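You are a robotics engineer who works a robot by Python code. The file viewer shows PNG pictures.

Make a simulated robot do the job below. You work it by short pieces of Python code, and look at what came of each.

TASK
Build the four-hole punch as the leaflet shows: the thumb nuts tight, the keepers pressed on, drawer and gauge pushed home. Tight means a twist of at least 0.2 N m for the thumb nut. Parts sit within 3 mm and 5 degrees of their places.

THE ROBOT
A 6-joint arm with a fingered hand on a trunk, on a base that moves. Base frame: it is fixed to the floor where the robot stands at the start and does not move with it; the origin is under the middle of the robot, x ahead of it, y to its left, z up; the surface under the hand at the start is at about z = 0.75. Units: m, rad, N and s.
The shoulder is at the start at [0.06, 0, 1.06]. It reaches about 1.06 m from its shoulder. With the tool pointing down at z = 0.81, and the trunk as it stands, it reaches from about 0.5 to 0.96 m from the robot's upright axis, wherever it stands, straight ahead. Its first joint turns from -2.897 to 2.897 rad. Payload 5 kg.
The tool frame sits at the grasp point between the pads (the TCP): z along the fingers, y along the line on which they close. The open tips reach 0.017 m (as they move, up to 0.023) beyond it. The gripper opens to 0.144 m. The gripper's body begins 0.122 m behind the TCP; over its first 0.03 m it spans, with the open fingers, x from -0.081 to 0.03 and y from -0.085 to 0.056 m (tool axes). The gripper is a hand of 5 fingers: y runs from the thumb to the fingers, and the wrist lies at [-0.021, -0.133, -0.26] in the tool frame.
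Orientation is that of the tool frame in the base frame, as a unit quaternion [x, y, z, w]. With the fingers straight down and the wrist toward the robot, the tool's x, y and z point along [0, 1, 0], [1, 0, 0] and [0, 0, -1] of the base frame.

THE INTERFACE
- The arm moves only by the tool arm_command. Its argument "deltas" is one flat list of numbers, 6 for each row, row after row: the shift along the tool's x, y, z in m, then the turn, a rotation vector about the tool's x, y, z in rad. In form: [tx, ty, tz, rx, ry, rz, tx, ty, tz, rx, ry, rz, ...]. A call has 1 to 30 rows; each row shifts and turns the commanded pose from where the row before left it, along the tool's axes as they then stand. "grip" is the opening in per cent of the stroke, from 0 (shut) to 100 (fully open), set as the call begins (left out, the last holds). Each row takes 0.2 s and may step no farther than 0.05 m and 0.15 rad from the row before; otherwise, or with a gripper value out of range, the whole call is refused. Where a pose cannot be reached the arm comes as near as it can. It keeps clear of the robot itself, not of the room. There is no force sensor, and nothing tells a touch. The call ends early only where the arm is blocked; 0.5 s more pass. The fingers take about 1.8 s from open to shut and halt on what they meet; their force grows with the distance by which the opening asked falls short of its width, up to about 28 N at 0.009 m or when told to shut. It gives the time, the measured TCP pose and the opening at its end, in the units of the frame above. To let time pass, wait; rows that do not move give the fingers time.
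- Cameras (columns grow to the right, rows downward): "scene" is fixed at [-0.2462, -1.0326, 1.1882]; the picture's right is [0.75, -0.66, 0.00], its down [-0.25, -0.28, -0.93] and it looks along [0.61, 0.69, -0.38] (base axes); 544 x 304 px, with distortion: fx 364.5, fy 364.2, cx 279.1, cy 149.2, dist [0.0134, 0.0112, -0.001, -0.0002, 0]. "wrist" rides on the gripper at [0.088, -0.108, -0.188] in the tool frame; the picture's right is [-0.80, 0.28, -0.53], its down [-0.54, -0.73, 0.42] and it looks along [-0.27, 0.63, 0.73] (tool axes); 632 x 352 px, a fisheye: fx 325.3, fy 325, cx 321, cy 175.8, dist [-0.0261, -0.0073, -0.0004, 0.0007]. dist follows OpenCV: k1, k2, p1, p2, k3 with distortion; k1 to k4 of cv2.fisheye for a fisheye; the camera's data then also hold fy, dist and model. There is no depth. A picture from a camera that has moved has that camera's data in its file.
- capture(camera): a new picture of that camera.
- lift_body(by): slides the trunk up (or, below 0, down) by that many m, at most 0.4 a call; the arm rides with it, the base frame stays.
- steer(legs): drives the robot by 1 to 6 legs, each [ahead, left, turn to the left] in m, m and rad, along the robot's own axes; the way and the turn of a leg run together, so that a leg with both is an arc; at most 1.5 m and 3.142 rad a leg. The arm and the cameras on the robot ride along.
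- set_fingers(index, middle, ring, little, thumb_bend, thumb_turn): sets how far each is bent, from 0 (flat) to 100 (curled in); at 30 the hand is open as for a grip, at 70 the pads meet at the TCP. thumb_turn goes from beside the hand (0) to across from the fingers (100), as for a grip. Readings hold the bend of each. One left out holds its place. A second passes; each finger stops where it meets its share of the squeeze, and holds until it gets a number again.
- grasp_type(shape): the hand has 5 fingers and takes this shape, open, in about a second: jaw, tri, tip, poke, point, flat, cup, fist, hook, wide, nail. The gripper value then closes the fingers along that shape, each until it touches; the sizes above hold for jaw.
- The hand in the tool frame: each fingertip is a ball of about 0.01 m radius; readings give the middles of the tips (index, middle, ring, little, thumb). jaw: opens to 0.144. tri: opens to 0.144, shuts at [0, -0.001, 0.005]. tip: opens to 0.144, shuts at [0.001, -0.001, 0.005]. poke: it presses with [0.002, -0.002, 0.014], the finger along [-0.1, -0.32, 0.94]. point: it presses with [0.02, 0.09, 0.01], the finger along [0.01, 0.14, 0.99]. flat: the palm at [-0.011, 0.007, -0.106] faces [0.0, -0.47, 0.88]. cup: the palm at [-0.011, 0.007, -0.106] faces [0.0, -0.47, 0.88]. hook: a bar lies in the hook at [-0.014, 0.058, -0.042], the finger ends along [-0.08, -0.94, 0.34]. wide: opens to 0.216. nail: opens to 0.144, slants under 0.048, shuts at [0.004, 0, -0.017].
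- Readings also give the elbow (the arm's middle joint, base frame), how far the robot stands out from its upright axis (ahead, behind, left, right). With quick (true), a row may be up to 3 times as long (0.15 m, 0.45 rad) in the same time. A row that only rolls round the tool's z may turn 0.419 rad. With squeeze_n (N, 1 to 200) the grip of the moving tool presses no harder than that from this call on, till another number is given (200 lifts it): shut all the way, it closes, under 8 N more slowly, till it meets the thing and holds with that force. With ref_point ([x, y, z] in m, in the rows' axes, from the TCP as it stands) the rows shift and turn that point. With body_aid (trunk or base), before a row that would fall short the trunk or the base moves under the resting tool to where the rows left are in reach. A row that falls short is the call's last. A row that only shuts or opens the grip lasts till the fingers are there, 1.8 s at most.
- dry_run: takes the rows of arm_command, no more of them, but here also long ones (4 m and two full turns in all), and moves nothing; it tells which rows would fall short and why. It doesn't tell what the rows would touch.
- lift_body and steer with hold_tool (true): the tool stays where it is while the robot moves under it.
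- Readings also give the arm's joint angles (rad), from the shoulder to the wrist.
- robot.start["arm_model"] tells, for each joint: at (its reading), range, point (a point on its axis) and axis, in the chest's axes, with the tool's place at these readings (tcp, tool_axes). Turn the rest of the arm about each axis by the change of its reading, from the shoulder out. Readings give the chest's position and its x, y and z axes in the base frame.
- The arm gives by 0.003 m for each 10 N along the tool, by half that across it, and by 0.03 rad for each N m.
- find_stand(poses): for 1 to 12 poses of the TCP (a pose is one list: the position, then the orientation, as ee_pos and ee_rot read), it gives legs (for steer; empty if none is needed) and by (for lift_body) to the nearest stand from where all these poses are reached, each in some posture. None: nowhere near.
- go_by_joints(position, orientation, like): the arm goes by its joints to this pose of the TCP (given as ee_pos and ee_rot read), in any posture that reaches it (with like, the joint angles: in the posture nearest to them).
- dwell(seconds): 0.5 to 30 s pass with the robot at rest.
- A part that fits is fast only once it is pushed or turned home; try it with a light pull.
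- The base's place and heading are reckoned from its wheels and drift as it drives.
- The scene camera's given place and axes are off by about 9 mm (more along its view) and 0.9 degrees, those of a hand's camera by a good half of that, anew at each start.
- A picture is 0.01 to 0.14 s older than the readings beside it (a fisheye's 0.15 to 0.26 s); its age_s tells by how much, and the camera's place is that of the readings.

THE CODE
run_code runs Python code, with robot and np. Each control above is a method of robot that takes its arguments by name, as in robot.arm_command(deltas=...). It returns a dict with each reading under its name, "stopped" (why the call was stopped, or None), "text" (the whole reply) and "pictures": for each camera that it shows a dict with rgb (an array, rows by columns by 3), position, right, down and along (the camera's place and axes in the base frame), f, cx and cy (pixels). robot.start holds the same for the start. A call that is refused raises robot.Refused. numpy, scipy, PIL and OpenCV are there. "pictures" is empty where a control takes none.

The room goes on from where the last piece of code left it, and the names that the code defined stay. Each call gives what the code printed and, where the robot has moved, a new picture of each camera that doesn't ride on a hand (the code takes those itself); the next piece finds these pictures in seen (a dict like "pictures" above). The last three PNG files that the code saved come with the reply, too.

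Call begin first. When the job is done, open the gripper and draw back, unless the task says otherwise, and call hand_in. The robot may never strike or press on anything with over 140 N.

Request:
begin()

```text
The code runs in /workdir/runs/start0.
t: 0.0
ee_pos: [0.4927, 0.1718, 1.0235]
ee_rot: [0.707, 0.707, 0.0, 0.0]
gripper_width: 0.1434
shape: jaw
bend: [30.0, 30.0, 30.0, 30.0, 30.0, 97.0]
fingertips: [[0.0089, 0.0806, 0.0052], [-0.0156, 0.0824, 0.0062], [-0.0391, 0.0824, -0.0005], [-0.0606, 0.0796, -0.0263], [-0.0002, -0.0832, 0.0028]]
joint angles: [-0.464, -0.271, 0.0, 2.251, -0.667, 0.724, 0.593]
elbow: [0.0094, -0.0219, 1.4144]
trunk travel left (down, up): [-0.469, 0.121]
robot x, y, heading: [0.0023, -0.0012, 0.002]
stands out: [0.601, 0.319, 0.319, 0.319]
chest position: [0.0003, 0.0014, 1.0592]
chest axes: [[1.0, 0.0, -0.0003], [0.0, 1.0, -0.0007], [0.0003, 0.0007, 1.0]]
at 0 s; pictures: scene
```

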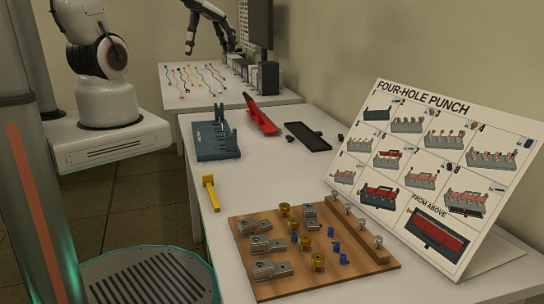

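```python
import cv2, json
from PIL import Image
print({k:(v if k!='pictures' else None) for k,v in robot.start.items()})
p=robot.start['pictures']['scene']
print({k:v for k,v in p.items() if k!='rgb'})
Image.fromarray(p['rgb']).resize((544*3,304*3),Image.LANCZOS).save('s.png')
r=robot.capture(camera='wrist')
print(r.keys())
w=r['pictures']['wrist']
print({k:v for k,v in w.items() if k!='rgb'})
Image.fromarray(w['rgb']).resize((632*2,352*2),Image.LANCZOS).save('w.png')
```

```text
{'stopped': None, 'text': 't: 0.0\nee_pos: [0.4927, 0.1718, 1.0235]\nee_rot: [0.707, 0.707, 0.0, 0.0]\ngripper_width: 0.1434\nshape: jaw\nbend: [30.0, 30.0, 30.0, 30.0, 30.0, 97.0]\nfingertips: [[0.0089, 0.0806, 0.0052], [-0.0156, 0.0824, 0.0062], [-0.0391, 0.0824, -0.0005], [-0.0606, 0.0796, -0.0263], [-0.0002, -0.0832, 0.0028]]\njoint angles: [-0.464, -0.271, 0.0, 2.251, -0.667, 0.724, 0.593]\nelbow: [0.0094, -0.0219, 1.4144]\ntrunk travel left (down, up): [-0.469, 0.121]\nrobot x, y, heading: [0.0023, -0.0012, 0.002]\nstands out: [0.601, 0.319, 0.319, 0.319]\nchest position: [0.0003, 0.0014, 1.0592]\nchest axes: [[1.0, 0.0, -0.0003], [0.0, 1.0, -0.0007], [0.0003, 0.0007, 1.0]]', 't': 0.0, 'ee_pos': [0.4927, 0.1718, 1.0235], 'ee_rot': [0.707, 0.707, 0.0, 0.0], 'gripper_width': 0.1434, 'shape': 'jaw', 'bend': [30.0, 30.0, 30.0, 30.0, 30.0, 97.0], 'fingertips': [[0.0089, 0.0806, 0.0052], [-0.0156, 0.0824, 0.0062], [-0.0391, 0.0824, -0.0005], [-0.0606, 0.0796, -0.0263], [-0.0002, -0.0832, 0.0028]], 'joint angles': [-0.464, -0.271, 0.0, 2.251, -0.667, 0.724, 0.593], 'elbow': [0.0094, -0.0219, 1.4144], 'trunk travel left (down, up)': [-0.469, 0.121], 'robot x, y, heading': [0.0023, -0.0012, 0.002], 'stands out': [0.601, 0.319, 0.319, 0.319], 'chest position': [0.0003, 0.0014, 1.0592], 'chest axes':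 [[1.0, 0.0, -0.0003], [0.0, 1.0, -0.0007], [0.0003, 0.0007, 1.0]], 'pictures': None, 'arm_model': {'at': [-0.46478, -0.27053, 0.0, 2.25078, -0.66672, 0.72466, 0.59271], 'range': [[-2.86234, 2.86234], [-1.46608, 2.05949], [0.0, 0.0], [0.03491, 2.56563], [-2.86234, 2.86234], [-2.86234, 2.86234], [-3.00197, 3.00197]], 'point': [[0.0597, -0.0006, -0.1714], [0.0597, -0.0007, 0.0003], [0.0343, -0.0135, 0.1025], [0.0088, -0.0264, 0.3516], [0.1304, 0.0345, 0.3353], [0.3592, 0.1493, 0.2243], [0.4013, 0.1494, 0.1684]], 'axis': [[0.0003, 0.0007, -1.0], [-0.4483, 0.8939, 0.0005], [0.0, 0.0, 0.0], [-0.4483, 0.8939, 0.0005], [0.8201, 0.4115, -0.3977], [-0.0853, 0.7189, -0.6899], [0.602, 0.0009, -0.7985]], 'slides': [False, False, False, False, False, False, False], 'tcp': [0.4925, 0.1709, -0.0358], 'tool_axes': [[-0.0002, 1.0, 0.0009], [1.0, 0.0002, 0.0002], [0.0002, 0.0009, -1.0]]}}
{'position': array([-0.2462, -1.0326,  1.1882]), 'right': array([ 0.7498, -0.6617,  0.    ]), 'down': array([-0.2483, -0.2814, -0.9269]), 'along': array([ 0.6133,  0.695 , -0.3753]), 'f': 364.5, 'cx': 279.1, 'cy': 149.2, 'fy': 364.2, 'dist': array([ 0.0134,  0.0112, -0.001 , -0.0002,  0.    ]), 'model': 'radial', 'age_s': 0.013}
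dict_keys(['stopped', 'text', 'taken', 'pictures'])
{'position': array([0.3856, 0.2597, 1.2121]), 'right': array([ 0.2847, -0.7964,  0.5336]), 'down': array([-0.7263, -0.5425, -0.4221]), 'along': array([ 0.6256, -0.2674, -0.7329]), 'f': 325.3, 'cx': 321.0, 'cy': 175.8, 'fy': 325.0, 'dist': array([-0.0261, -0.0073, -0.0004,  0.0007]), 'model': 'fisheye', 'age_s': 0.211}
at 0 s; pictures: s.png, w.png
```

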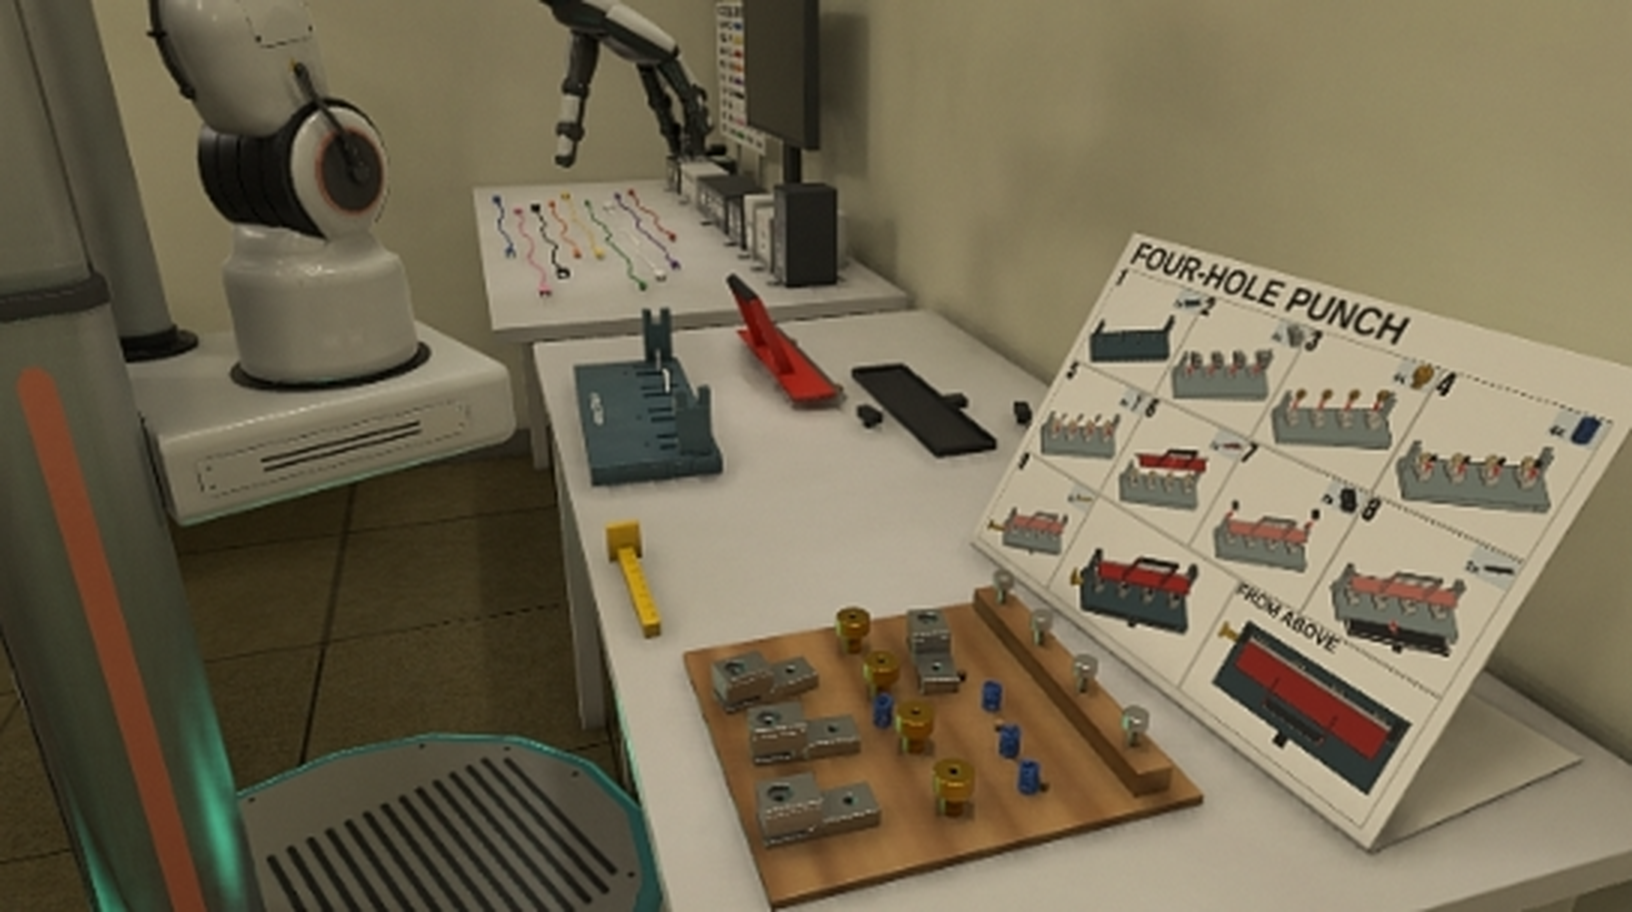

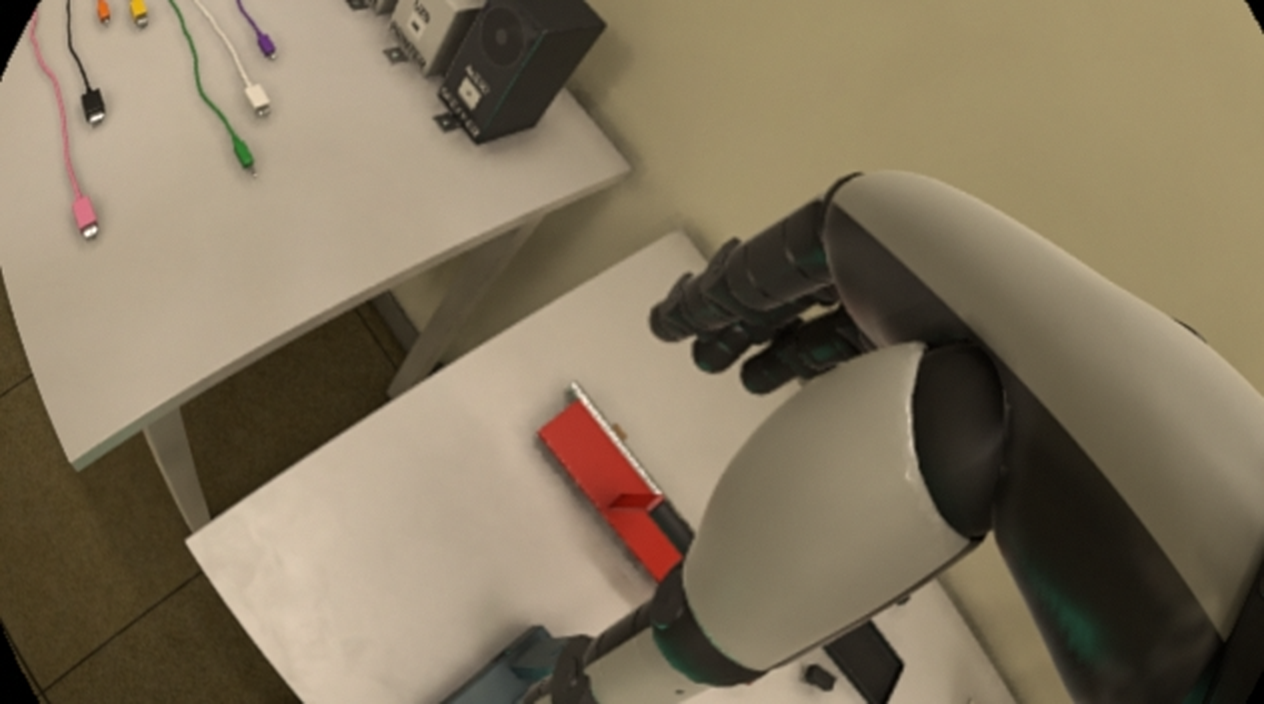

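```python
import time
from scipy.spatial.transform import Rotation as Rot
np.set_printoptions(precision=4,suppress=True,linewidth=160)
def Kof(p): return np.array([[p['f'],0,p['cx']],[0,p['fy'],p['cy']],[0,0,1.]])
def Rof(p): return np.stack([p['right'],p['down'],p['along']],1)
def rays(p,uv):
    uv=np.array(uv,float).reshape(-1,1,2)
    if p['model']=='fisheye': n=cv2.fisheye.undistortPoints(uv,Kof(p),np.array(p['dist'],float))
    else: n=cv2.undistortPoints(uv,Kof(p),np.array(p['dist'],float))
    n=n.reshape(-1,2); d=np.c_[n,np.ones(len(n))]@Rof(p).T
    return d/np.linalg.norm(d,axis=1,keepdims=True)
def onz(p,uv,z):
    d=rays(p,uv); t=(z-p['position'][2])/d[:,2]
    return p['position']+d*t[:,None]
def proj(p,X):
    X=(np.array(X,float).reshape(-1,3)-p['position'])@Rof(p)
    if p['model']=='fisheye':
        r=np.hypot(X[:,0],X[:,1]); th=np.arctan2(r,X[:,2]); k=p['dist']
        td=th*(1+k[0]*th**2+k[1]*th**4+k[2]*th**6+k[3]*th**8)
        s=td/np.maximum(r,1e-12)
        return np.c_[p['cx']+p['f']*X[:,0]*s,p['cy']+p['fy']*X[:,1]*s]
    u,_=cv2.projectPoints(X,np.zeros(3),np.zeros(3),Kof(p),np.array(p['dist'],float)); return u.reshape(-1,2)
S0=robot.start['pictures']['scene']
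pts={'tab near-left far corner':(535,343),'tab far corner':(930,310),'tab edge':(668,910),'base1':(592,487),'base2':(722,472),'base3':(574,385),'gauge':(640,590),'board1':(685,655),'board2':(775,910),'board3':(1200,800),'board4':(975,605),'leaf1':(972,545),'leaf2':(1370,848),'drawer':(925,410),'lever':(800,390),'k1':(868,420),'k2':(1022,416)}
for k,v in pts.items(): print(k,onz(S0,(np.array(v)+.5)/3-.5,0.75))
print([m for m in dir(robot) if not m.startswith('_')])
```

```text
tab near-left far corner [[0.4122 0.3549 0.75  ]]
tab far corner [[0.9566 0.1151 0.75  ]]
tab edge [[-0.0218 -0.6441  0.75  ]]
base1 [[ 0.222  -0.1366  0.75  ]]
base2 [[ 0.3396 -0.1906  0.75  ]]
base3 [[0.3627 0.1548 0.75  ]]
gauge [[ 0.1478 -0.3438  0.75  ]]
board1 [[ 0.1211 -0.4477  0.75  ]]
board2 [[ 0.0199 -0.6811  0.75  ]]
board3 [[ 0.2624 -0.781   0.75  ]]
board4 [[ 0.333  -0.5392  0.75  ]]
leaf1 [[ 0.4086 -0.4677  0.75  ]]
leaf2 [[ 0.2984 -0.865   0.75  ]]
drawer [[ 0.6256 -0.198   0.75  ]]
lever [[ 0.5618 -0.0458  0.75  ]]
k1 [[ 0.5529 -0.1783  0.75  ]]
k2 [[ 0.6948 -0.2861  0.75  ]]
['Refused', 'start']
at 0 s; pictures: none, as the robot has not moved
```

```python
AM=robot.start['arm_model']
ST={'r':robot.start}
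def upd(r):
    if 'ee_pos' in r: ST['r']=r
    if r.get('stopped'): print('STOPPED:',r['stopped'])
    return r
def pose():
    r=ST['r']; return np.array(r['ee_pos'],float),Rot.from_quat(r['ee_rot']).as_matrix()
def Rdown(yaw_deg):
    a=np.radians(yaw_deg); y=np.array([np.cos(a),np.sin(a),0]); z=np.array([0,0,-1.]); return np.stack([np.cross(y,z),y,z],1)
def rv(v): return Rot.from_rotvec(np.array(v,float)).as_matrix()
def fk(q,r=None):
    r=r or ST['r']
    T=np.eye(4); pts=[]
    for i in range(7):
        ax=np.array(AM['axis'][i]); pt=np.array(AM['point'][i])
        pts.append(T[:3,:3]@pt+T[:3,3])
        if np.linalg.norm(ax)<.1: continue
        R=rv(ax/np.linalg.norm(ax)*(q[i]-AM['at'][i])); M=np.eye(4); M[:3,:3]=R; M[:3,3]=pt-R@pt; T=T@M
    p=T[:3,:3]@np.array(AM['tcp'])+T[:3,3]; R=T[:3,:3]@np.array(AM['tool_axes']).T
    C=np.array(r['chest axes']).T; c=np.array(r['chest position'])
    return C@p+c,C@R,np.array(pts)@C.T+c
def rows_to(p0,R0,p1,R1,step=0.04,ang=0.12,nmin=1):
    w=Rot.from_matrix(R0.T@R1).as_rotvec()
    n=int(max(nmin,np.ceil(np.linalg.norm(p1-p0)/step),np.ceil(np.linalg.norm(w)/ang)))
    rows=[];R=R0.copy()
    for i in range(n):
        rows.append(np.r_[R.T@(p1-p0)/n,w/n]); R=R@rv(w/n)
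    return rows
# wrist camera in the tool frame
p0,R0=pose(); W0=w
CAMp=R0.T@(w['position']-p0); CAMR=R0.T@Rof(w)
print(CAMp,CAMR)
print(fk(robot.start['joint angles']))
A=np.array([0.4086,-0.4677,.75]);B=np.array([0.2984,-0.865,.75]); e=(B-A)/np.linalg.norm(B-A)
d=rays(S0,(np.array([1135,233])+.5)/3-.5)[0]; t=(A-S0['position'])@e/(d@e); TL=S0['position']+t*d; print(TL,np.linalg.norm(TL-A))
up=(TL-A)/np.linalg.norm(TL-A); nl=np.cross(e,up); print('normal',nl); LC=(B+TL)/2; print(LC)
```

```text
[ 0.0879 -0.1071 -0.1886] [[-0.7964 -0.5425 -0.2674]
 [ 0.2847 -0.7263  0.6256]
 [-0.5336  0.4221  0.7329]]
(array([0.493 , 0.172 , 1.0233]), array([[ 0.0002,  1.    ,  0.0007],
       [ 1.    , -0.0002,  0.0003],
       [ 0.0003,  0.0007, -1.    ]]), array([[ 0.0599,  0.0007,  0.8878],
       [ 0.06  ,  0.0007,  1.0595],
       [ 0.0346, -0.012 ,  1.1617],
       [ 0.009 , -0.0248,  1.4108],
       [ 0.1307,  0.036 ,  1.3944],
       [ 0.3596,  0.1506,  1.2834],
       [ 0.4017,  0.1506,  1.2275]]))
[ 0.5501 -0.5069  1.0107] 0.2992172698969559
normal [-0.8396  0.2329  0.4907]
[ 0.4242 -0.686   0.8804]
at 0 s; pictures: none, as the robot has not moved
```

```python
from scipy.optimize import least_squares
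RNG=np.array(AM['range']); ACT=[0,1,3,4,5,6]
def ik(p,R,q0=None,r=None):
    q0=np.array(ST['r']['joint angles'] if q0 is None else q0,float)
    def f(x):
        q=np.zeros(7); q[ACT]=x; pp,RR,_=fk(q,r)
        return np.r_[pp-p,0.3*Rot.from_matrix(RR.T@R).as_rotvec()]
    lo,hi=RNG[ACT,0],RNG[ACT,1]
    s=least_squares(f,np.clip(q0[ACT],lo+1e-4,hi-1e-4),bounds=(lo,hi),max_nfev=60)
    q=np.zeros(7); q[ACT]=s.x; return q,np.linalg.norm(s.fun)
def path_ik(p1,R1,n=12,start=None,r=None):
    if start is None: p0,R0=pose(); q=np.array(ST['r']['joint angles'])
    else: p0,R0,q=start
    w=Rot.from_matrix(R0.T@R1).as_rotvec(); worst=0;jump=0
    for i in range(1,n+1):
        qn,e=ik(p0+(p1-p0)*i/n,R0@rv(w*i/n),q,r); worst=max(worst,e); jump=max(jump,np.abs(qn-q).max()); q=qn
    return q,round(worst,4),round(jump,2)
def tool_from_cam(c,Rc):
    R=Rc@CAMR.T; return c-R@CAMp,R
def dry(p1,R1):
    p0,R0=pose(); rows=rows_to(p0,R0,np.array(p1,float),R1,0.1,0.3)
    return robot.dry_run(deltas=[float(x) for x in np.ravel(rows)])['text']
def send(rows,**kw):
    r=None
    for i in range(0,len(rows),30):
        r=upd(robot.arm_command(deltas=[float(x) for x in np.ravel(rows[i:i+30])],**kw))
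        if r.get('stopped'): break
    return r
def move(p1,R1=None,step=0.04,ang=0.12,**kw):
    p0,R0=pose(); R1=R0 if R1 is None else R1; p1=np.array(p1,float)
    r=send(rows_to(p0,R0,p1,R1,step,ang),**kw)
    p,R=pose(); print('at',p,'err',(p-p1)*1000,'mm',np.degrees(Rot.from_matrix(R@R1.T).as_rotvec()).round(2))
    return r
PICS={}
def snap(name,scale=2,cam='wrist',save=True):
    p=robot.capture(camera=cam)['pictures'][cam]; p=dict(p); p['tool']=pose(); p['rd']={k:v for k,v in ST['r'].items() if k not in('pictures','text')}; PICS[name]=p
    if save:
        h,w_=p['rgb'].shape[:2]; Image.fromarray(p['rgb']).resize((w_*scale,h*scale),Image.LANCZOS).save(name+'.png')
    return p
for yaw in (-15,-30,-45,-60):
  for pos in ([0.30,-0.60,1.05],[0.35,-0.5,1.05],[0.25,-0.65,1.0]):
    R=Rdown(yaw); print(yaw,pos,path_ik(np.array(pos),R))
```

```text
-15 [0.3, -0.6, 1.05] (array([ 1.3925,  0.444 ,  0.    ,  1.3482,  0.2702,  1.3347, -1.7237]), np.float64(0.0), np.float64(0.38))
-15 [0.35, -0.5, 1.05] (array([ 1.2611,  0.1995,  0.    ,  1.6823,  0.3393,  1.1532, -1.609 ]), np.float64(0.0), np.float64(0.32))
-15 [0.25, -0.65, 1.0] (array([ 1.4835,  0.6026,  0.    ,  1.2304,  0.2823,  1.3616, -1.8375]), np.float64(0.0), np.float64(0.43))
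-30 [0.3, -0.6, 1.05] (array([ 1.3674,  0.3487,  0.    ,  1.4839,  0.2964,  1.0958, -1.4078]), np.float64(0.0), np.float64(0.33))
-30 [0.35, -0.5, 1.05] (array([ 1.2232,  0.1178,  0.    ,  1.7832,  0.3211,  0.9365, -1.2575]), np.float64(0.0), np.float64(0.26))
-30 [0.25, -0.65, 1.0] (array([ 1.4651,  0.4997,  0.    ,  1.3889,  0.3446,  1.1063, -1.5457]), np.float64(0.0), np.float64(0.39))
-45 [0.3, -0.6, 1.05] (array([ 1.3252,  0.2733,  0.    ,  1.5863,  0.2298,  0.8896, -1.0271]), np.float64(0.0), np.float64(0.28))
-45 [0.35, -0.5, 1.05] (array([ 1.1658,  0.0559,  0.    ,  1.8559,  0.1791,  0.7599, -0.8101]), np.float64(0.0), np.float64(0.21))
-45 [0.25, -0.65, 1.0] (array([ 1.4305,  0.4171,  0.    ,  1.5111,  0.3277,  0.8766, -1.1989]), np.float64(0.0), np.float64(0.34))
-60 [0.3, -0.6, 1.05] (array([ 1.268 ,  0.2229,  0.    ,  1.6523,  0.0274,  0.7484, -0.5494]), np.float64(0.0), np.float64(0.22))
-60 [0.35, -0.5, 1.05] (array([ 1.0932,  0.0208,  0.    ,  1.8955, -0.1229,  0.6737, -0.2523]), np.float64(0.0), np.float64(0.18))
-60 [0.25, -0.65, 1.0] (array([ 1.3809,  0.3581,  0.    ,  1.5953,  0.1777,  0.6958, -0.7484]), np.float64(0.0), np.float64(0.27))
at 0 s; pictures: none, as the robot has not moved
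```

```python
def cam_look(c,target,uv,roll_down):
    # camera at c sees target at pixel uv; picture's down as near as possible to roll_down
    pc=dict(W0); pc['right']=np.array([1.,0,0]);pc['down']=np.array([0,1.,0]);pc['along']=np.array([0,0,1.])
    dc=rays(pc,uv)[0]; d=np.array(target)-c; d/=np.linalg.norm(d)
    Rc=Rot.align_vectors([d,roll_down],[dc,[0,1,0]],weights=[1e4,1])[0].as_matrix(); return Rc
HB=np.array([[x,y,z] for x in(-.082,.04) for y in(-.074,.058) for z in(-.184,-.017)])
for dist in (0.32,):
  for roll in (-60,-45,-30,-15,0,15):
    c=LC+dist*nl; Rc=cam_look(c,LC,(220,150),rv(nl*np.radians(roll))@-up); p,R=tool_from_cam(c,Rc)
    H=p+HB@R.T
    print(dist,roll,p,R[:,2],R[:,1],path_ik(p,R),((H-LC)@nl).min().round(3),H[:,2].min().round(3))
```

```text
0.32 -60 [ 0.2962 -0.6271  0.851 ] [ 0.8445  0.3513 -0.4044] [ 0.2249 -0.9176 -0.3276] (array([ 1.6109,  0.8523,  0.    ,  1.5645,  1.0539,  1.1625, -1.0025]), np.float64(0.0281), np.float64(0.62)) 0.087 0.769
0.32 -45 [ 0.2882 -0.651   0.8487] [ 0.7703  0.3521 -0.5316] [ 0.3301 -0.9335 -0.14  ] (array([ 1.6155,  0.9007,  0.    ,  1.4498,  1.0191,  1.1866, -1.2049]), np.float64(0.0267), np.float64(0.64)) 0.087 0.781
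0.32 -30 [ 0.2835 -0.6755  0.8521] [ 0.6909  0.3159 -0.6503] [ 0.4451 -0.8946  0.0383] (array([ 1.6137,  0.94  ,  0.    ,  1.3369,  0.984 ,  1.2129, -1.3992]), np.float64(0.0241), np.float64(0.66)) 0.087 0.798
0.32 -15 [ 0.2822 -0.699   0.8611] [ 0.6117  0.245  -0.7522] [ 0.562  -0.8038  0.1952] (array([ 1.6063,  0.9686,  0.    ,  1.2326,  0.9508,  1.2399, -1.5907]), np.float64(0.0204), np.float64(0.66)) 0.087 0.808
0.32 0 [ 0.2844 -0.7199  0.8749] [ 0.538   0.1443 -0.8305] [ 0.6728 -0.6671  0.3199] (array([ 1.5941,  0.9839,  0.    ,  1.1453,  0.9217,  1.2655, -1.7845]), np.float64(0.0158), np.float64(0.67)) 0.087 0.828
0.32 15 [ 0.2901 -0.7368  0.8927] [ 0.4749  0.0207 -0.8798] [ 0.77   -0.4939  0.404 ] (array([ 1.5781,  0.9829,  0.    ,  1.0836,  0.8987,  1.2871, -1.9857]), np.float64(0.0108), np.float64(0.66)) 0.087 0.857
at 0 s; pictures: none, as the robot has not moved
```

```python
upd(robot.grasp_type(shape='fist'))
move([0.55,-0.10,1.08],Rdown(-20)); snap('a1')
move([0.42,-0.38,1.08],Rdown(-40)); snap('a2')
move([0.22,-0.62,1.05],Rdown(-40)); snap('a3')
print(ST['r']['text'])
```

```text
at [ 0.5512 -0.0991  1.0785] err [ 1.2  0.9 -1.5] mm [ 0.39 -0.15 -0.04]
at [ 0.4168 -0.3826  1.0838] err [-3.2 -2.6  3.8] mm [-0.1  -0.05  0.31]
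at [ 0.2198 -0.618   1.0502] err [-0.2  2.   0.2] mm [-0.1  -0.05 -0.2 ]
t: 8.5
ee_pos: [0.2198, -0.618, 1.0502]
ee_rot: [0.907, 0.421, 0.0, 0.001]
gripper_width: 0.0
shape: fist
bend: [100.0, 100.0, 100.0, 100.0, 86.0, 85.0]
fingertips: [[0.0077, -0.0074, -0.0813], [-0.0145, -0.0105, -0.081], [-0.0357, -0.0128, -0.0886], [-0.0525, -0.0144, -0.0953], [0.028, 0.0245, -0.0276]]
joint angles: [1.489, 0.302, 0.0, 1.548, 0.302, 1.042, -1.351]
elbow: [0.0725, -0.1416, 1.3859]
joints allow a turn about the tool's z of: [2.793, -1.222]
trunk travel left (down, up): [-0.469, 0.121]
robot x, y, heading: [0.0023, -0.0012, 0.002]
stands out: [0.319, 0.319, 0.319, 0.706]
chest position: [0.0, -0.0026, 1.0607]
chest axes: [[1.0, -0.0001, 0.0002], [0.0001, 1.0, 0.0012], [-0.0002, -0.0012, 1.0]]
at 9 s; pictures: scene, a1.png, a2.png, a3.png
```

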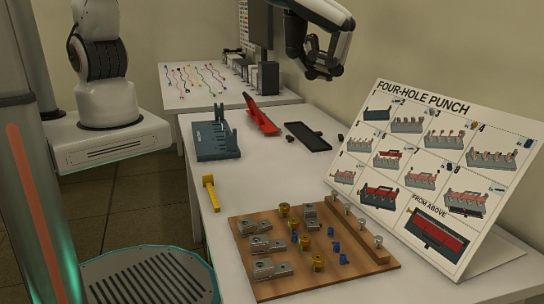

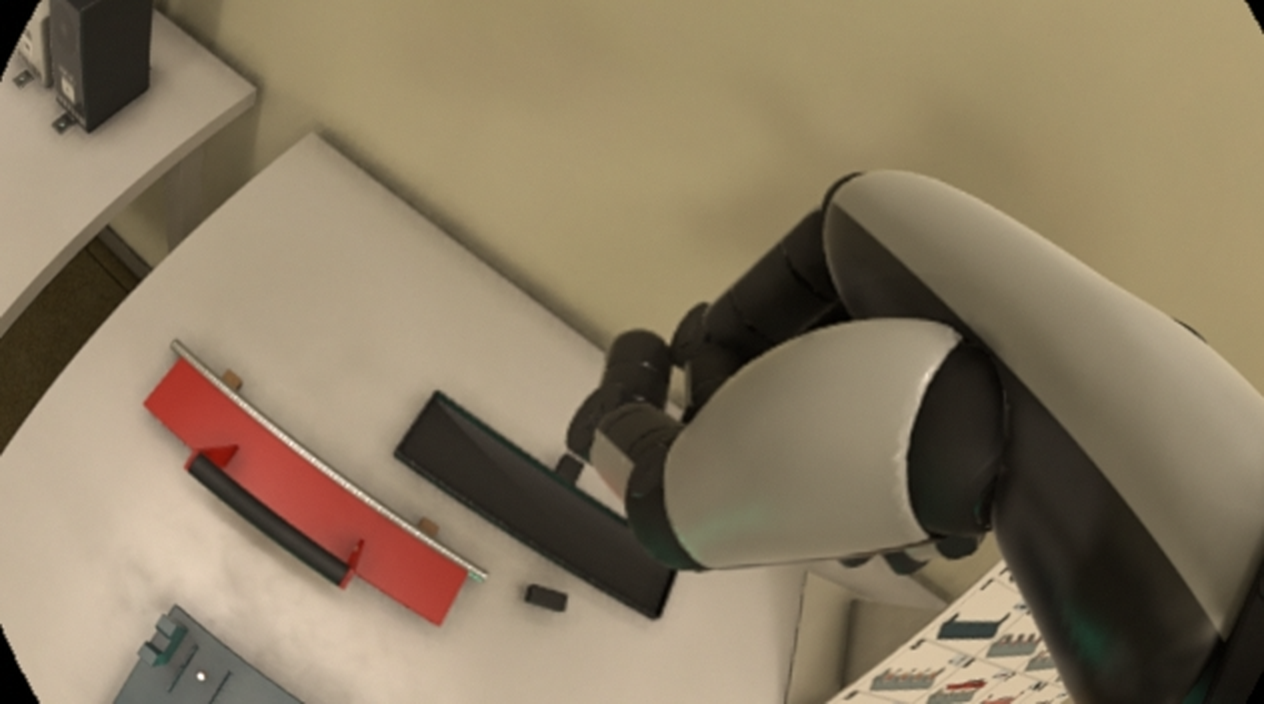

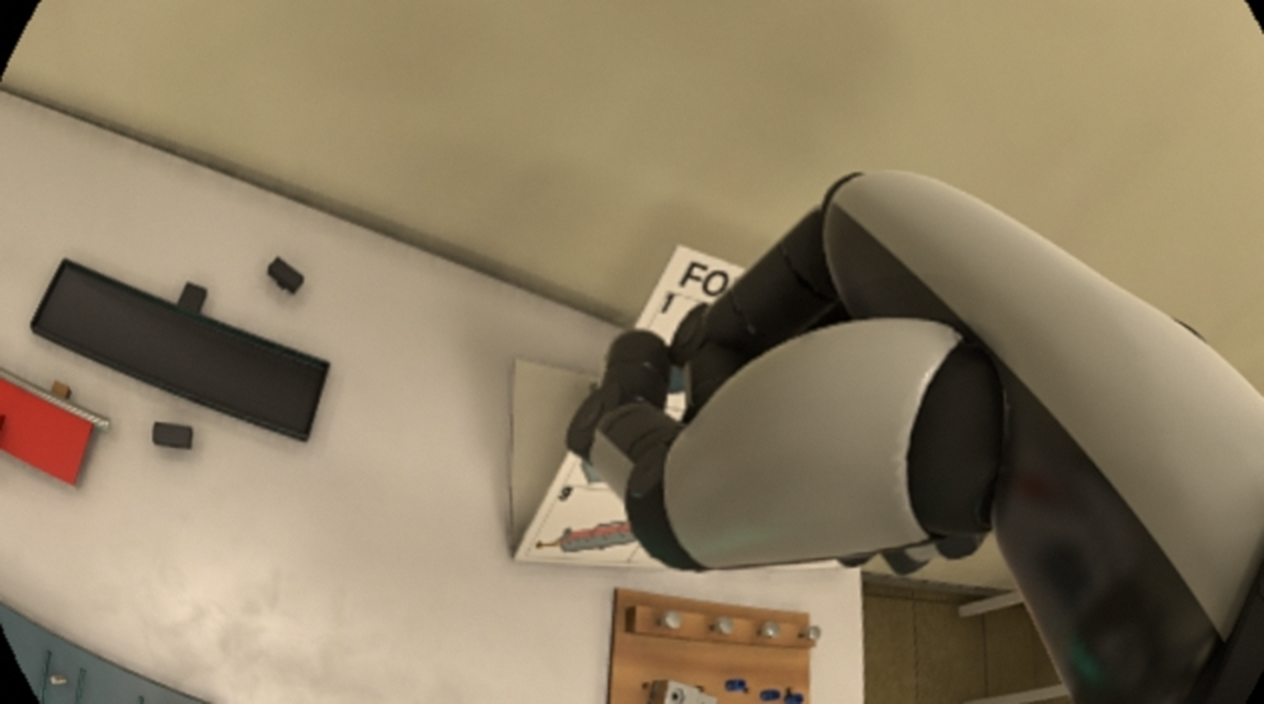

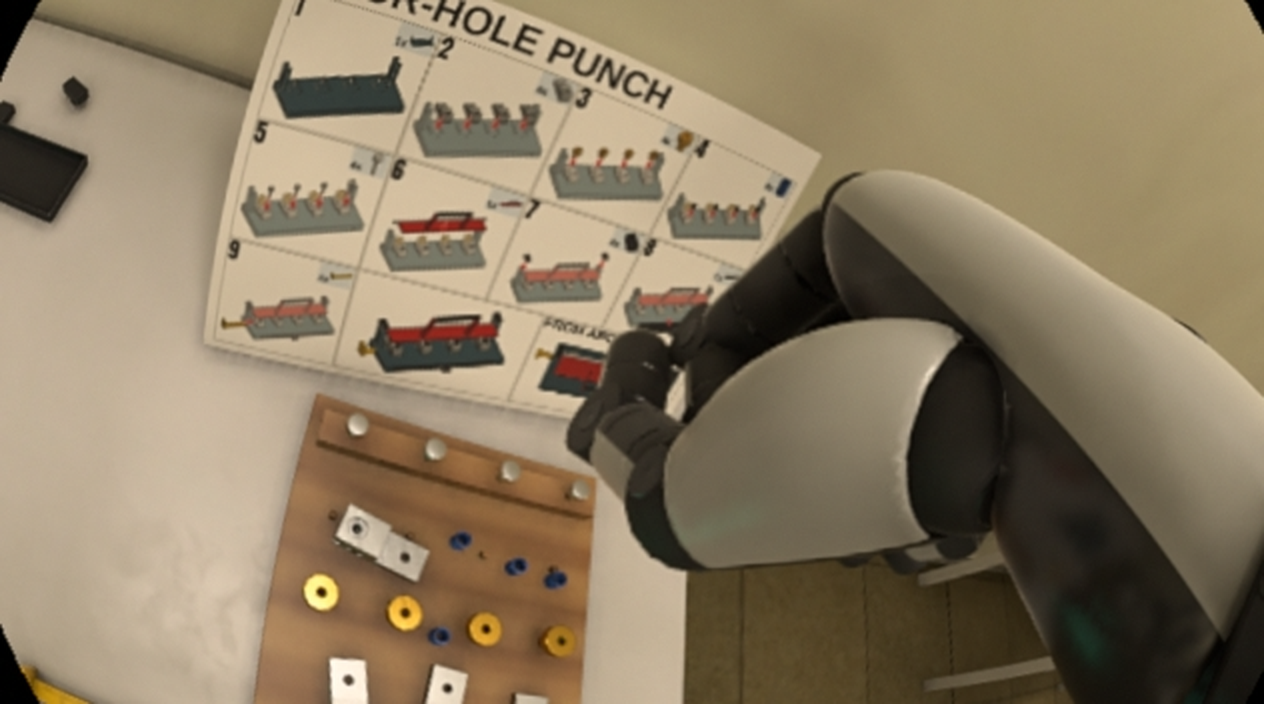

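```python
HB=np.array([[x,y,z] for x in(-.082,.04) for y in(-.074,.058) for z in(-.184,-.017)])
def leafpt(a,b): return A+e*a+up*b
for tg in ((0.10,0.17),(0.30,0.17)):
 for dist in (0.22,0.25):
  for tilt in (0,20):
   for roll in (0,25,50):
    T=leafpt(*tg); n2=rv(e*np.radians(-tilt))@nl; c=T+dist*n2; Rc=cam_look(c,T,(170,110),rv(nl*np.radians(roll))@-up); p,R=tool_from_cam(c,Rc)
    H=p+HB@R.T
    print(tg,dist,tilt,roll,p,R[:,2].round(2),path_ik(p,R,5)[1:],((H-LC)@nl).min().round(3),H[:,2].min().round(3))
```

```text
(0.1, 0.17) 0.22 0 0 [ 0.3675 -0.6683  0.8359] [ 0.43  0.03 -0.9 ] (np.float64(0.0), np.float64(0.22)) 0.002 0.804
(0.1, 0.17) 0.22 0 25 [ 0.3848 -0.7017  0.8815] [ 0.36 -0.22 -0.91] (np.float64(0.0), np.float64(0.24)) 0.002 0.865
(0.1, 0.17) 0.22 0 50 [ 0.412  -0.7122  0.933 ] [ 0.34 -0.47 -0.81] (np.float64(0.0), np.float64(0.33)) 0.002 0.899
(0.1, 0.17) 0.22 20 0 [ 0.351  -0.6637  0.8634] [ 0.11  0.12 -0.99] (np.float64(0.0), np.float64(0.09)) 0.009 0.866
(0.1, 0.17) 0.22 20 25 [ 0.384  -0.7023  0.8996] [ 0.03 -0.15 -0.99] (np.float64(0.0), np.float64(0.1)) -0.008 0.904
(0.1, 0.17) 0.22 20 50 [ 0.4276 -0.7157  0.9386] [ 0.05 -0.4  -0.91] (np.float64(0.0), np.float64(0.15)) -0.022 0.931
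(0.1, 0.17) 0.25 0 0 [ 0.3423 -0.6613  0.8506] [ 0.43  0.03 -0.9 ] (np.float64(0.0), np.float64(0.21)) 0.032 0.819
(0.1, 0.17) 0.25 0 25 [ 0.3597 -0.6947  0.8962] [ 0.36 -0.22 -0.91] (np.float64(0.0), np.float64(0.23)) 0.032 0.88
(0.1, 0.17) 0.25 0 50 [ 0.3868 -0.7052  0.9477] [ 0.34 -0.47 -0.81] (np.float64(0.0), np.float64(0.32)) 0.032 0.914
(0.1, 0.17) 0.25 20 0 [ 0.3322 -0.6585  0.8862] [ 0.11  0.12 -0.99] (np.float64(0.0), np.float64(0.08)) 0.037 0.889
(0.1, 0.17) 0.25 20 25 [ 0.3652 -0.6971  0.9223] [ 0.03 -0.15 -0.99] (np.float64(0.0), np.float64(0.09)) 0.021 0.927
(0.1, 0.17) 0.25 20 50 [ 0.4087 -0.7105  0.9614] [ 0.05 -0.4  -0.91] (np.float64(0.0), np.float64(0.15)) 0.006 0.953
(0.3, 0.17) 0.22 0 0 [ 0.314  -0.861   0.8359] [ 0.43  0.03 -0.9 ] (np.float64(0.0115), np.float64(0.57)) 0.002 0.804
(0.3, 0.17) 0.22 0 25 [ 0.3314 -0.8944  0.8815] [ 0.36 -0.22 -0.91] (np.float64(0.0191), np.float64(0.52)) 0.002 0.865
(0.3, 0.17) 0.22 0 50 [ 0.3586 -0.9049  0.933 ] [ 0.34 -0.47 -0.81] (np.float64(0.0159), np.float64(0.58)) 0.002 0.899
(0.3, 0.17) 0.22 20 0 [ 0.2975 -0.8564  0.8634] [ 0.11  0.12 -0.99] (np.float64(0.0283), np.float64(0.45)) 0.009 0.866
(0.3, 0.17) 0.22 20 25 [ 0.3306 -0.895   0.8996] [ 0.03 -0.15 -0.99] (np.float64(0.0426), np.float64(0.67)) -0.008 0.904
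(0.3, 0.17) 0.22 20 50 [ 0.3741 -0.9084  0.9386] [ 0.05 -0.4  -0.91] (np.float64(0.0454), np.float64(0.66)) -0.022 0.931
(0.3, 0.17) 0.25 0 0 [ 0.2888 -0.854   0.8506] [ 0.43  0.03 -0.9 ] (np.float64(0.0051), np.float64(0.63)) 0.032 0.819
(0.3, 0.17) 0.25 0 25 [ 0.3062 -0.8874  0.8962] [ 0.36 -0.22 -0.91] (np.float64(0.0127), np.float64(0.57)) 0.032 0.88
(0.3, 0.17) 0.25 0 50 [ 0.3334 -0.8979  0.9477] [ 0.34 -0.47 -0.81] (np.float64(0.0094), np.float64(0.64)) 0.032 0.914
(0.3, 0.17) 0.25 20 0 [ 0.2787 -0.8512  0.8862] [ 0.11  0.12 -0.99] (np.float64(0.0242), np.float64(0.41)) 0.037 0.889
(0.3, 0.17) 0.25 20 25 [ 0.3118 -0.8898  0.9223] [ 0.03 -0.15 -0.99] (np.float64(0.0384), np.float64(0.68)) 0.021 0.927
(0.3, 0.17) 0.25 20 50 [ 0.3553 -0.9032  0.9614] [ 0.05 -0.4  -0.91] (np.float64(0.0412), np.float64(0.67)) 0.006 0.953
at 9 s; pictures: none, as the robot has not moved
```

```python
def rect(p,O,ex,ey,wd,ht,res,interp=cv2.INTER_LANCZOS4):
    a=np.arange(0,wd,res); b=np.arange(0,ht,res); aa,bb=np.meshgrid(a,b)
    X=np.array(O)+aa[...,None]*np.array(ex)+bb[...,None]*np.array(ey)
    uv=proj(p,X.reshape(-1,3)).reshape(len(b),len(a),2).astype(np.float32)
    return cv2.remap(p['rgb'],uv[...,0],uv[...,1],interp)
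def save(im,name): Image.fromarray(im).save(name+'.png')
for i,tg in enumerate(((0.09,0.19),(0.24,0.19),(0.13,0.09))):
    T=leafpt(*tg); n2=rv(e*np.radians(-12))@nl; c=T+0.265*n2; Rc=cam_look(c,T,(170,110),rv(nl*np.radians(15 if i<2 else 35))@-up); p,R=tool_from_cam(c,Rc)
    H=p+HB@R.T; print(path_ik(p,R,5)[1:],((H-LC)@nl).min().round(3),H[:,2].min().round(3))
    if H[:,2].min()<0.85: continue
    move(p,R); P=snap('L%d'%i,save=False)
    save(rect(P,leafpt(-0.02,0.31),e,-up,0.45,0.33,0.00028),'L%d'%i)
```

```text
(np.float64(0.0), np.float64(0.12)) 0.044 0.92
at [ 0.3509 -0.6717  0.9254] err [0.543  1.7989 3.4917] mm [ 0.26  0.31 -0.02]
(np.float64(0.0), np.float64(0.24)) 0.044 0.92
at [ 0.312  -0.8191  0.919 ] err [ 1.7351 -1.0583 -2.9083] mm [ 0.21 -0.09 -0.01]
(np.float64(0.0), np.float64(0.23)) 0.037 0.859
at [ 0.32   -0.7207  0.8705] err [ 1.2774 -1.713   0.8355] mm [-0.97  0.09 -0.11]
at 12 s; pictures: scene, L0.png, L1.png, L2.png
```

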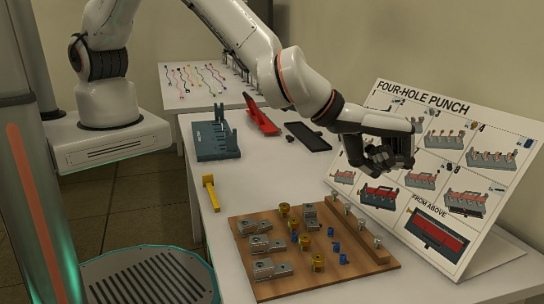

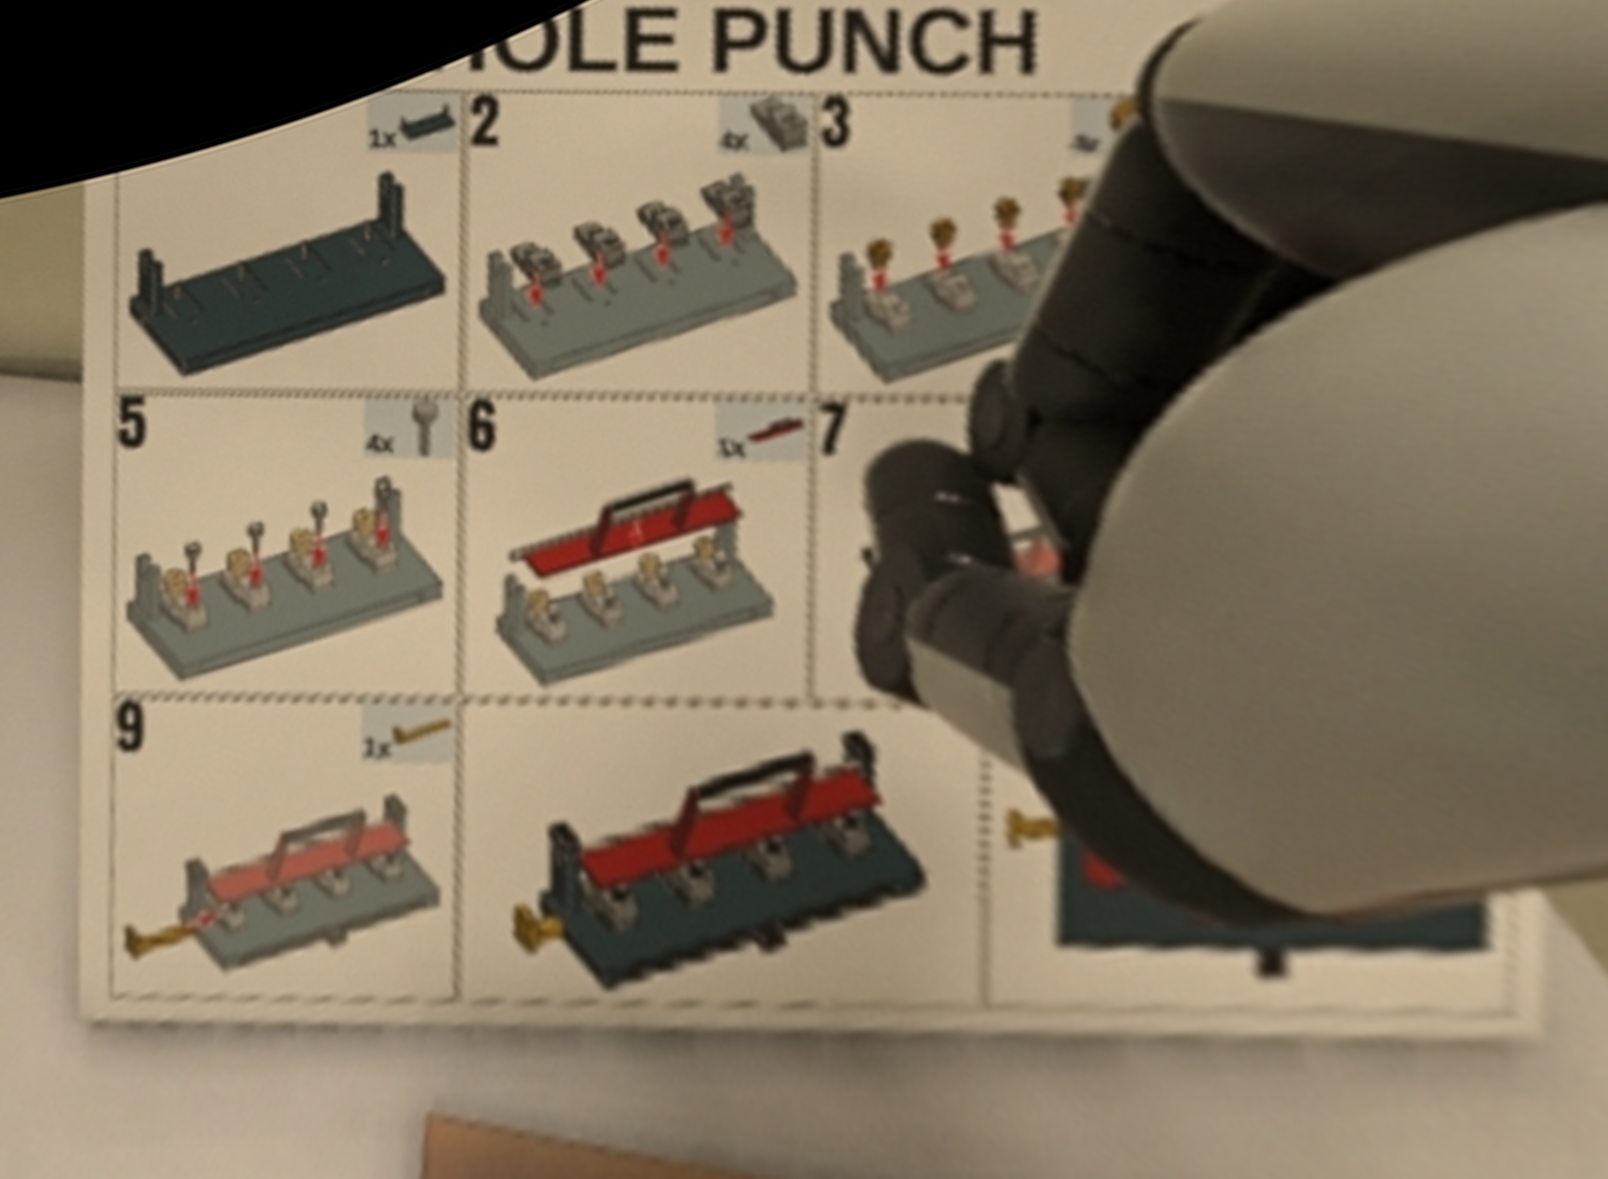

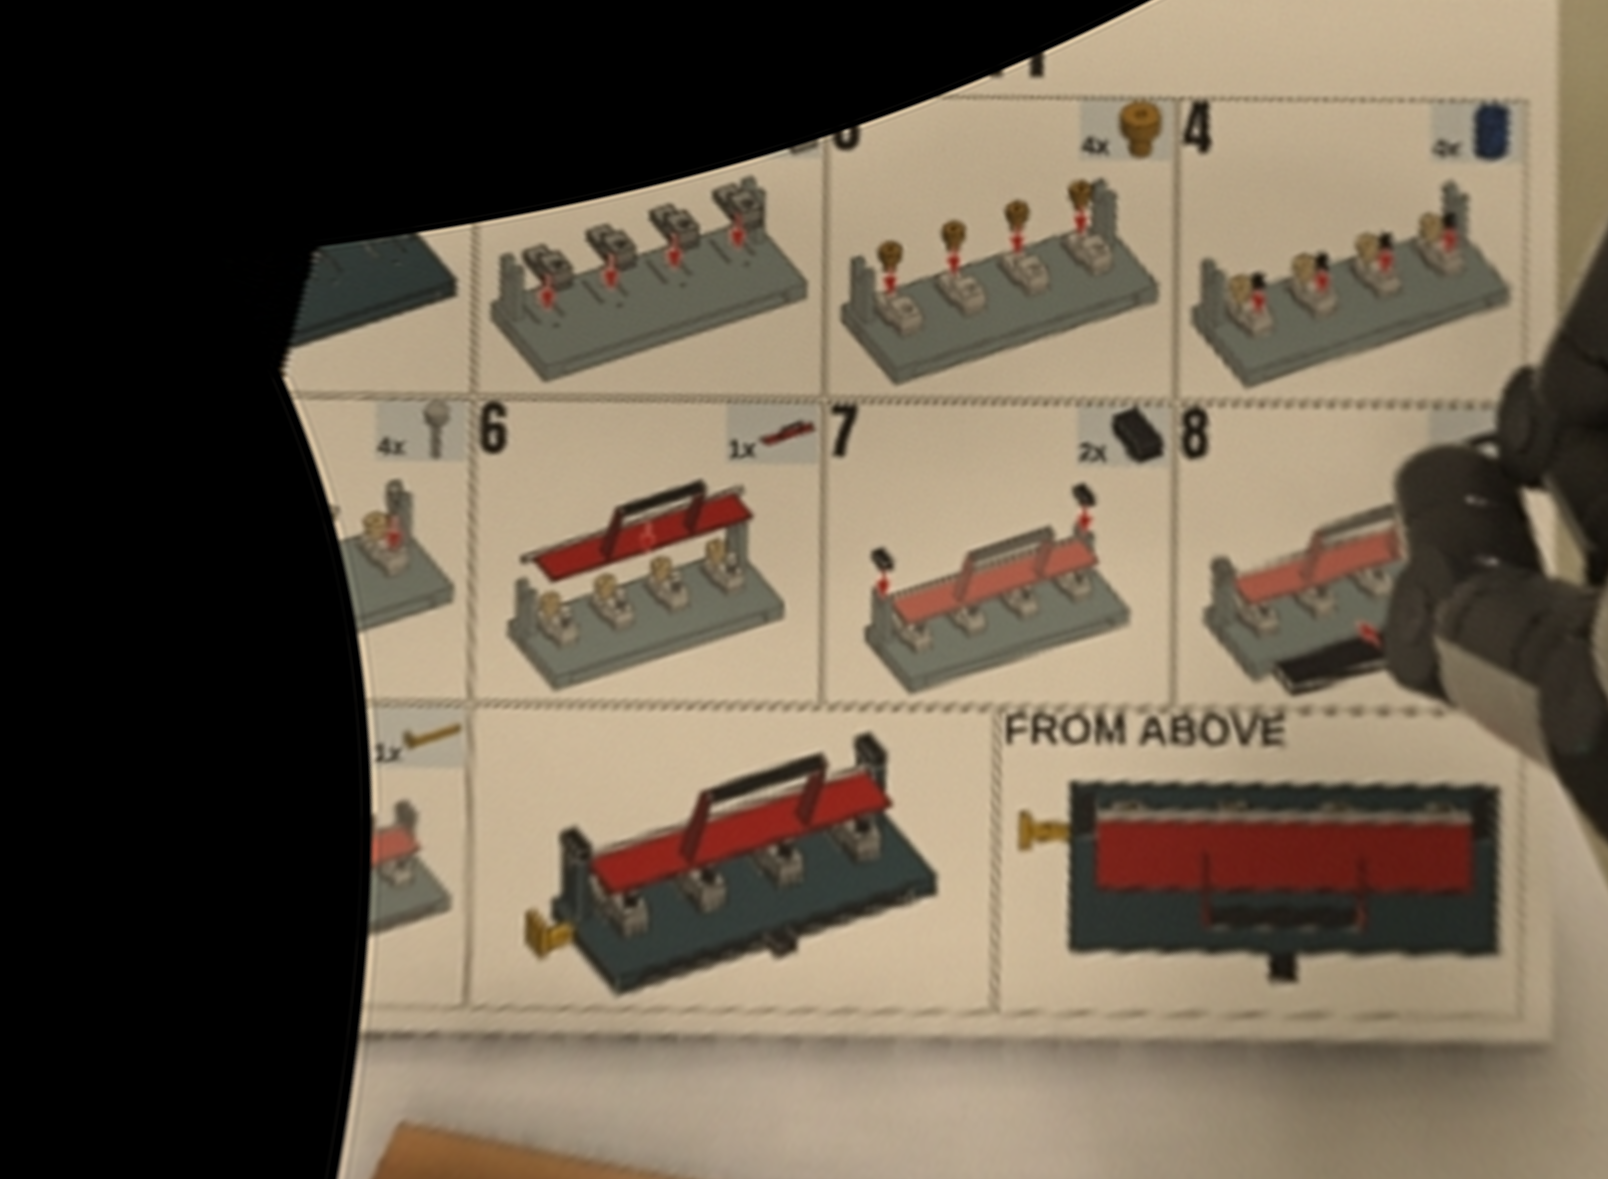

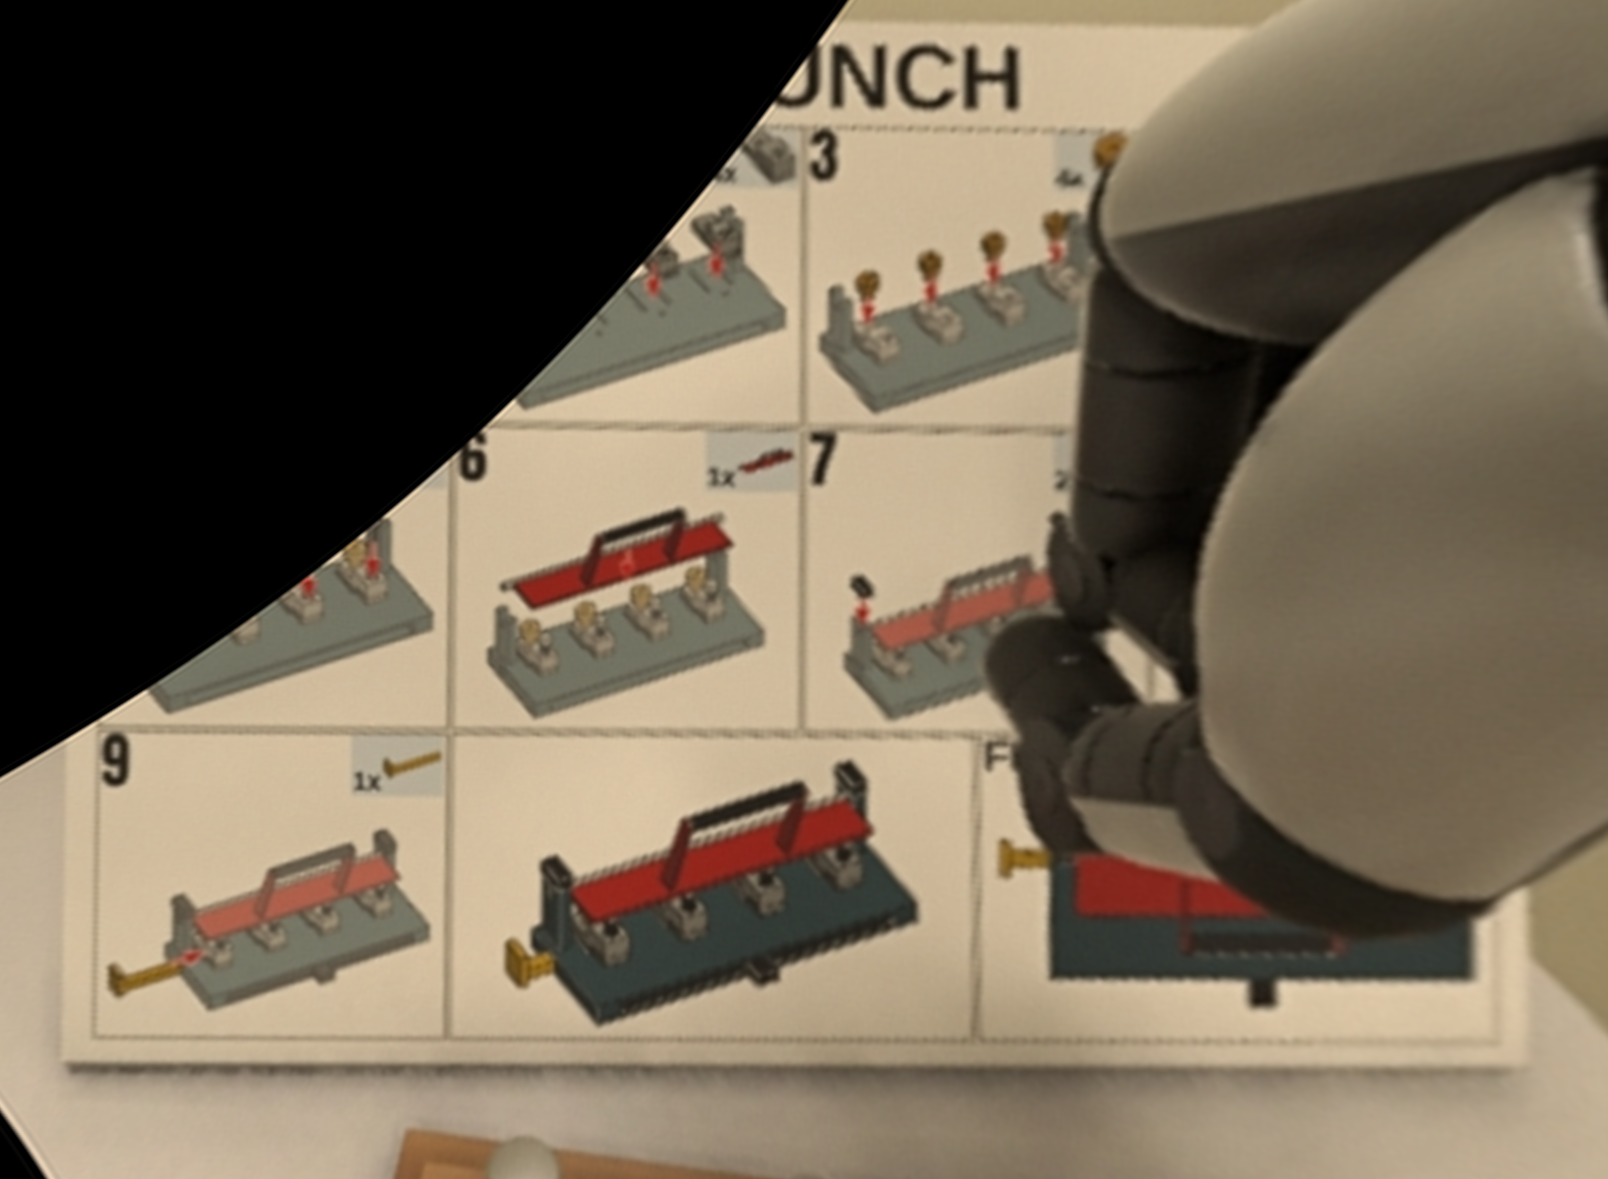

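```python
move([0.22,-0.64,1.05],Rdown(-50))
for tgt,yw in (([0.0,-0.62,1.12],-100),([-0.3,-0.55,1.12],-150)):
    print(path_ik(np.array(tgt),Rdown(yw)))
    move(tgt,Rdown(yw)); snap('b%d'%-yw)
```

```text
at [ 0.2166 -0.6411  1.0478] err [-3.4 -1.1 -2.2] mm [ 0.55 -0.17 -0.01]
(array([ 1.6889,  0.1012,  0.    ,  1.6311, -0.2832,  0.8885, -0.153 ]), np.float64(0.0), np.float64(0.08))
at [ 0.0025 -0.6207  1.1222] err [ 2.5 -0.7  2.2] mm [-0.11  0.01  0.24]
(array([ 2.0744,  0.2221,  0.    ,  1.4814, -0.6914,  1.0585,  0.4252]), np.float64(0.0), np.float64(0.06))
at [-0.3014 -0.5509  1.1204] err [-1.4 -0.9  0.4] mm [-0.27 -0.24 -0.16]
at 20 s; pictures: scene, b100.png, b150.png
```

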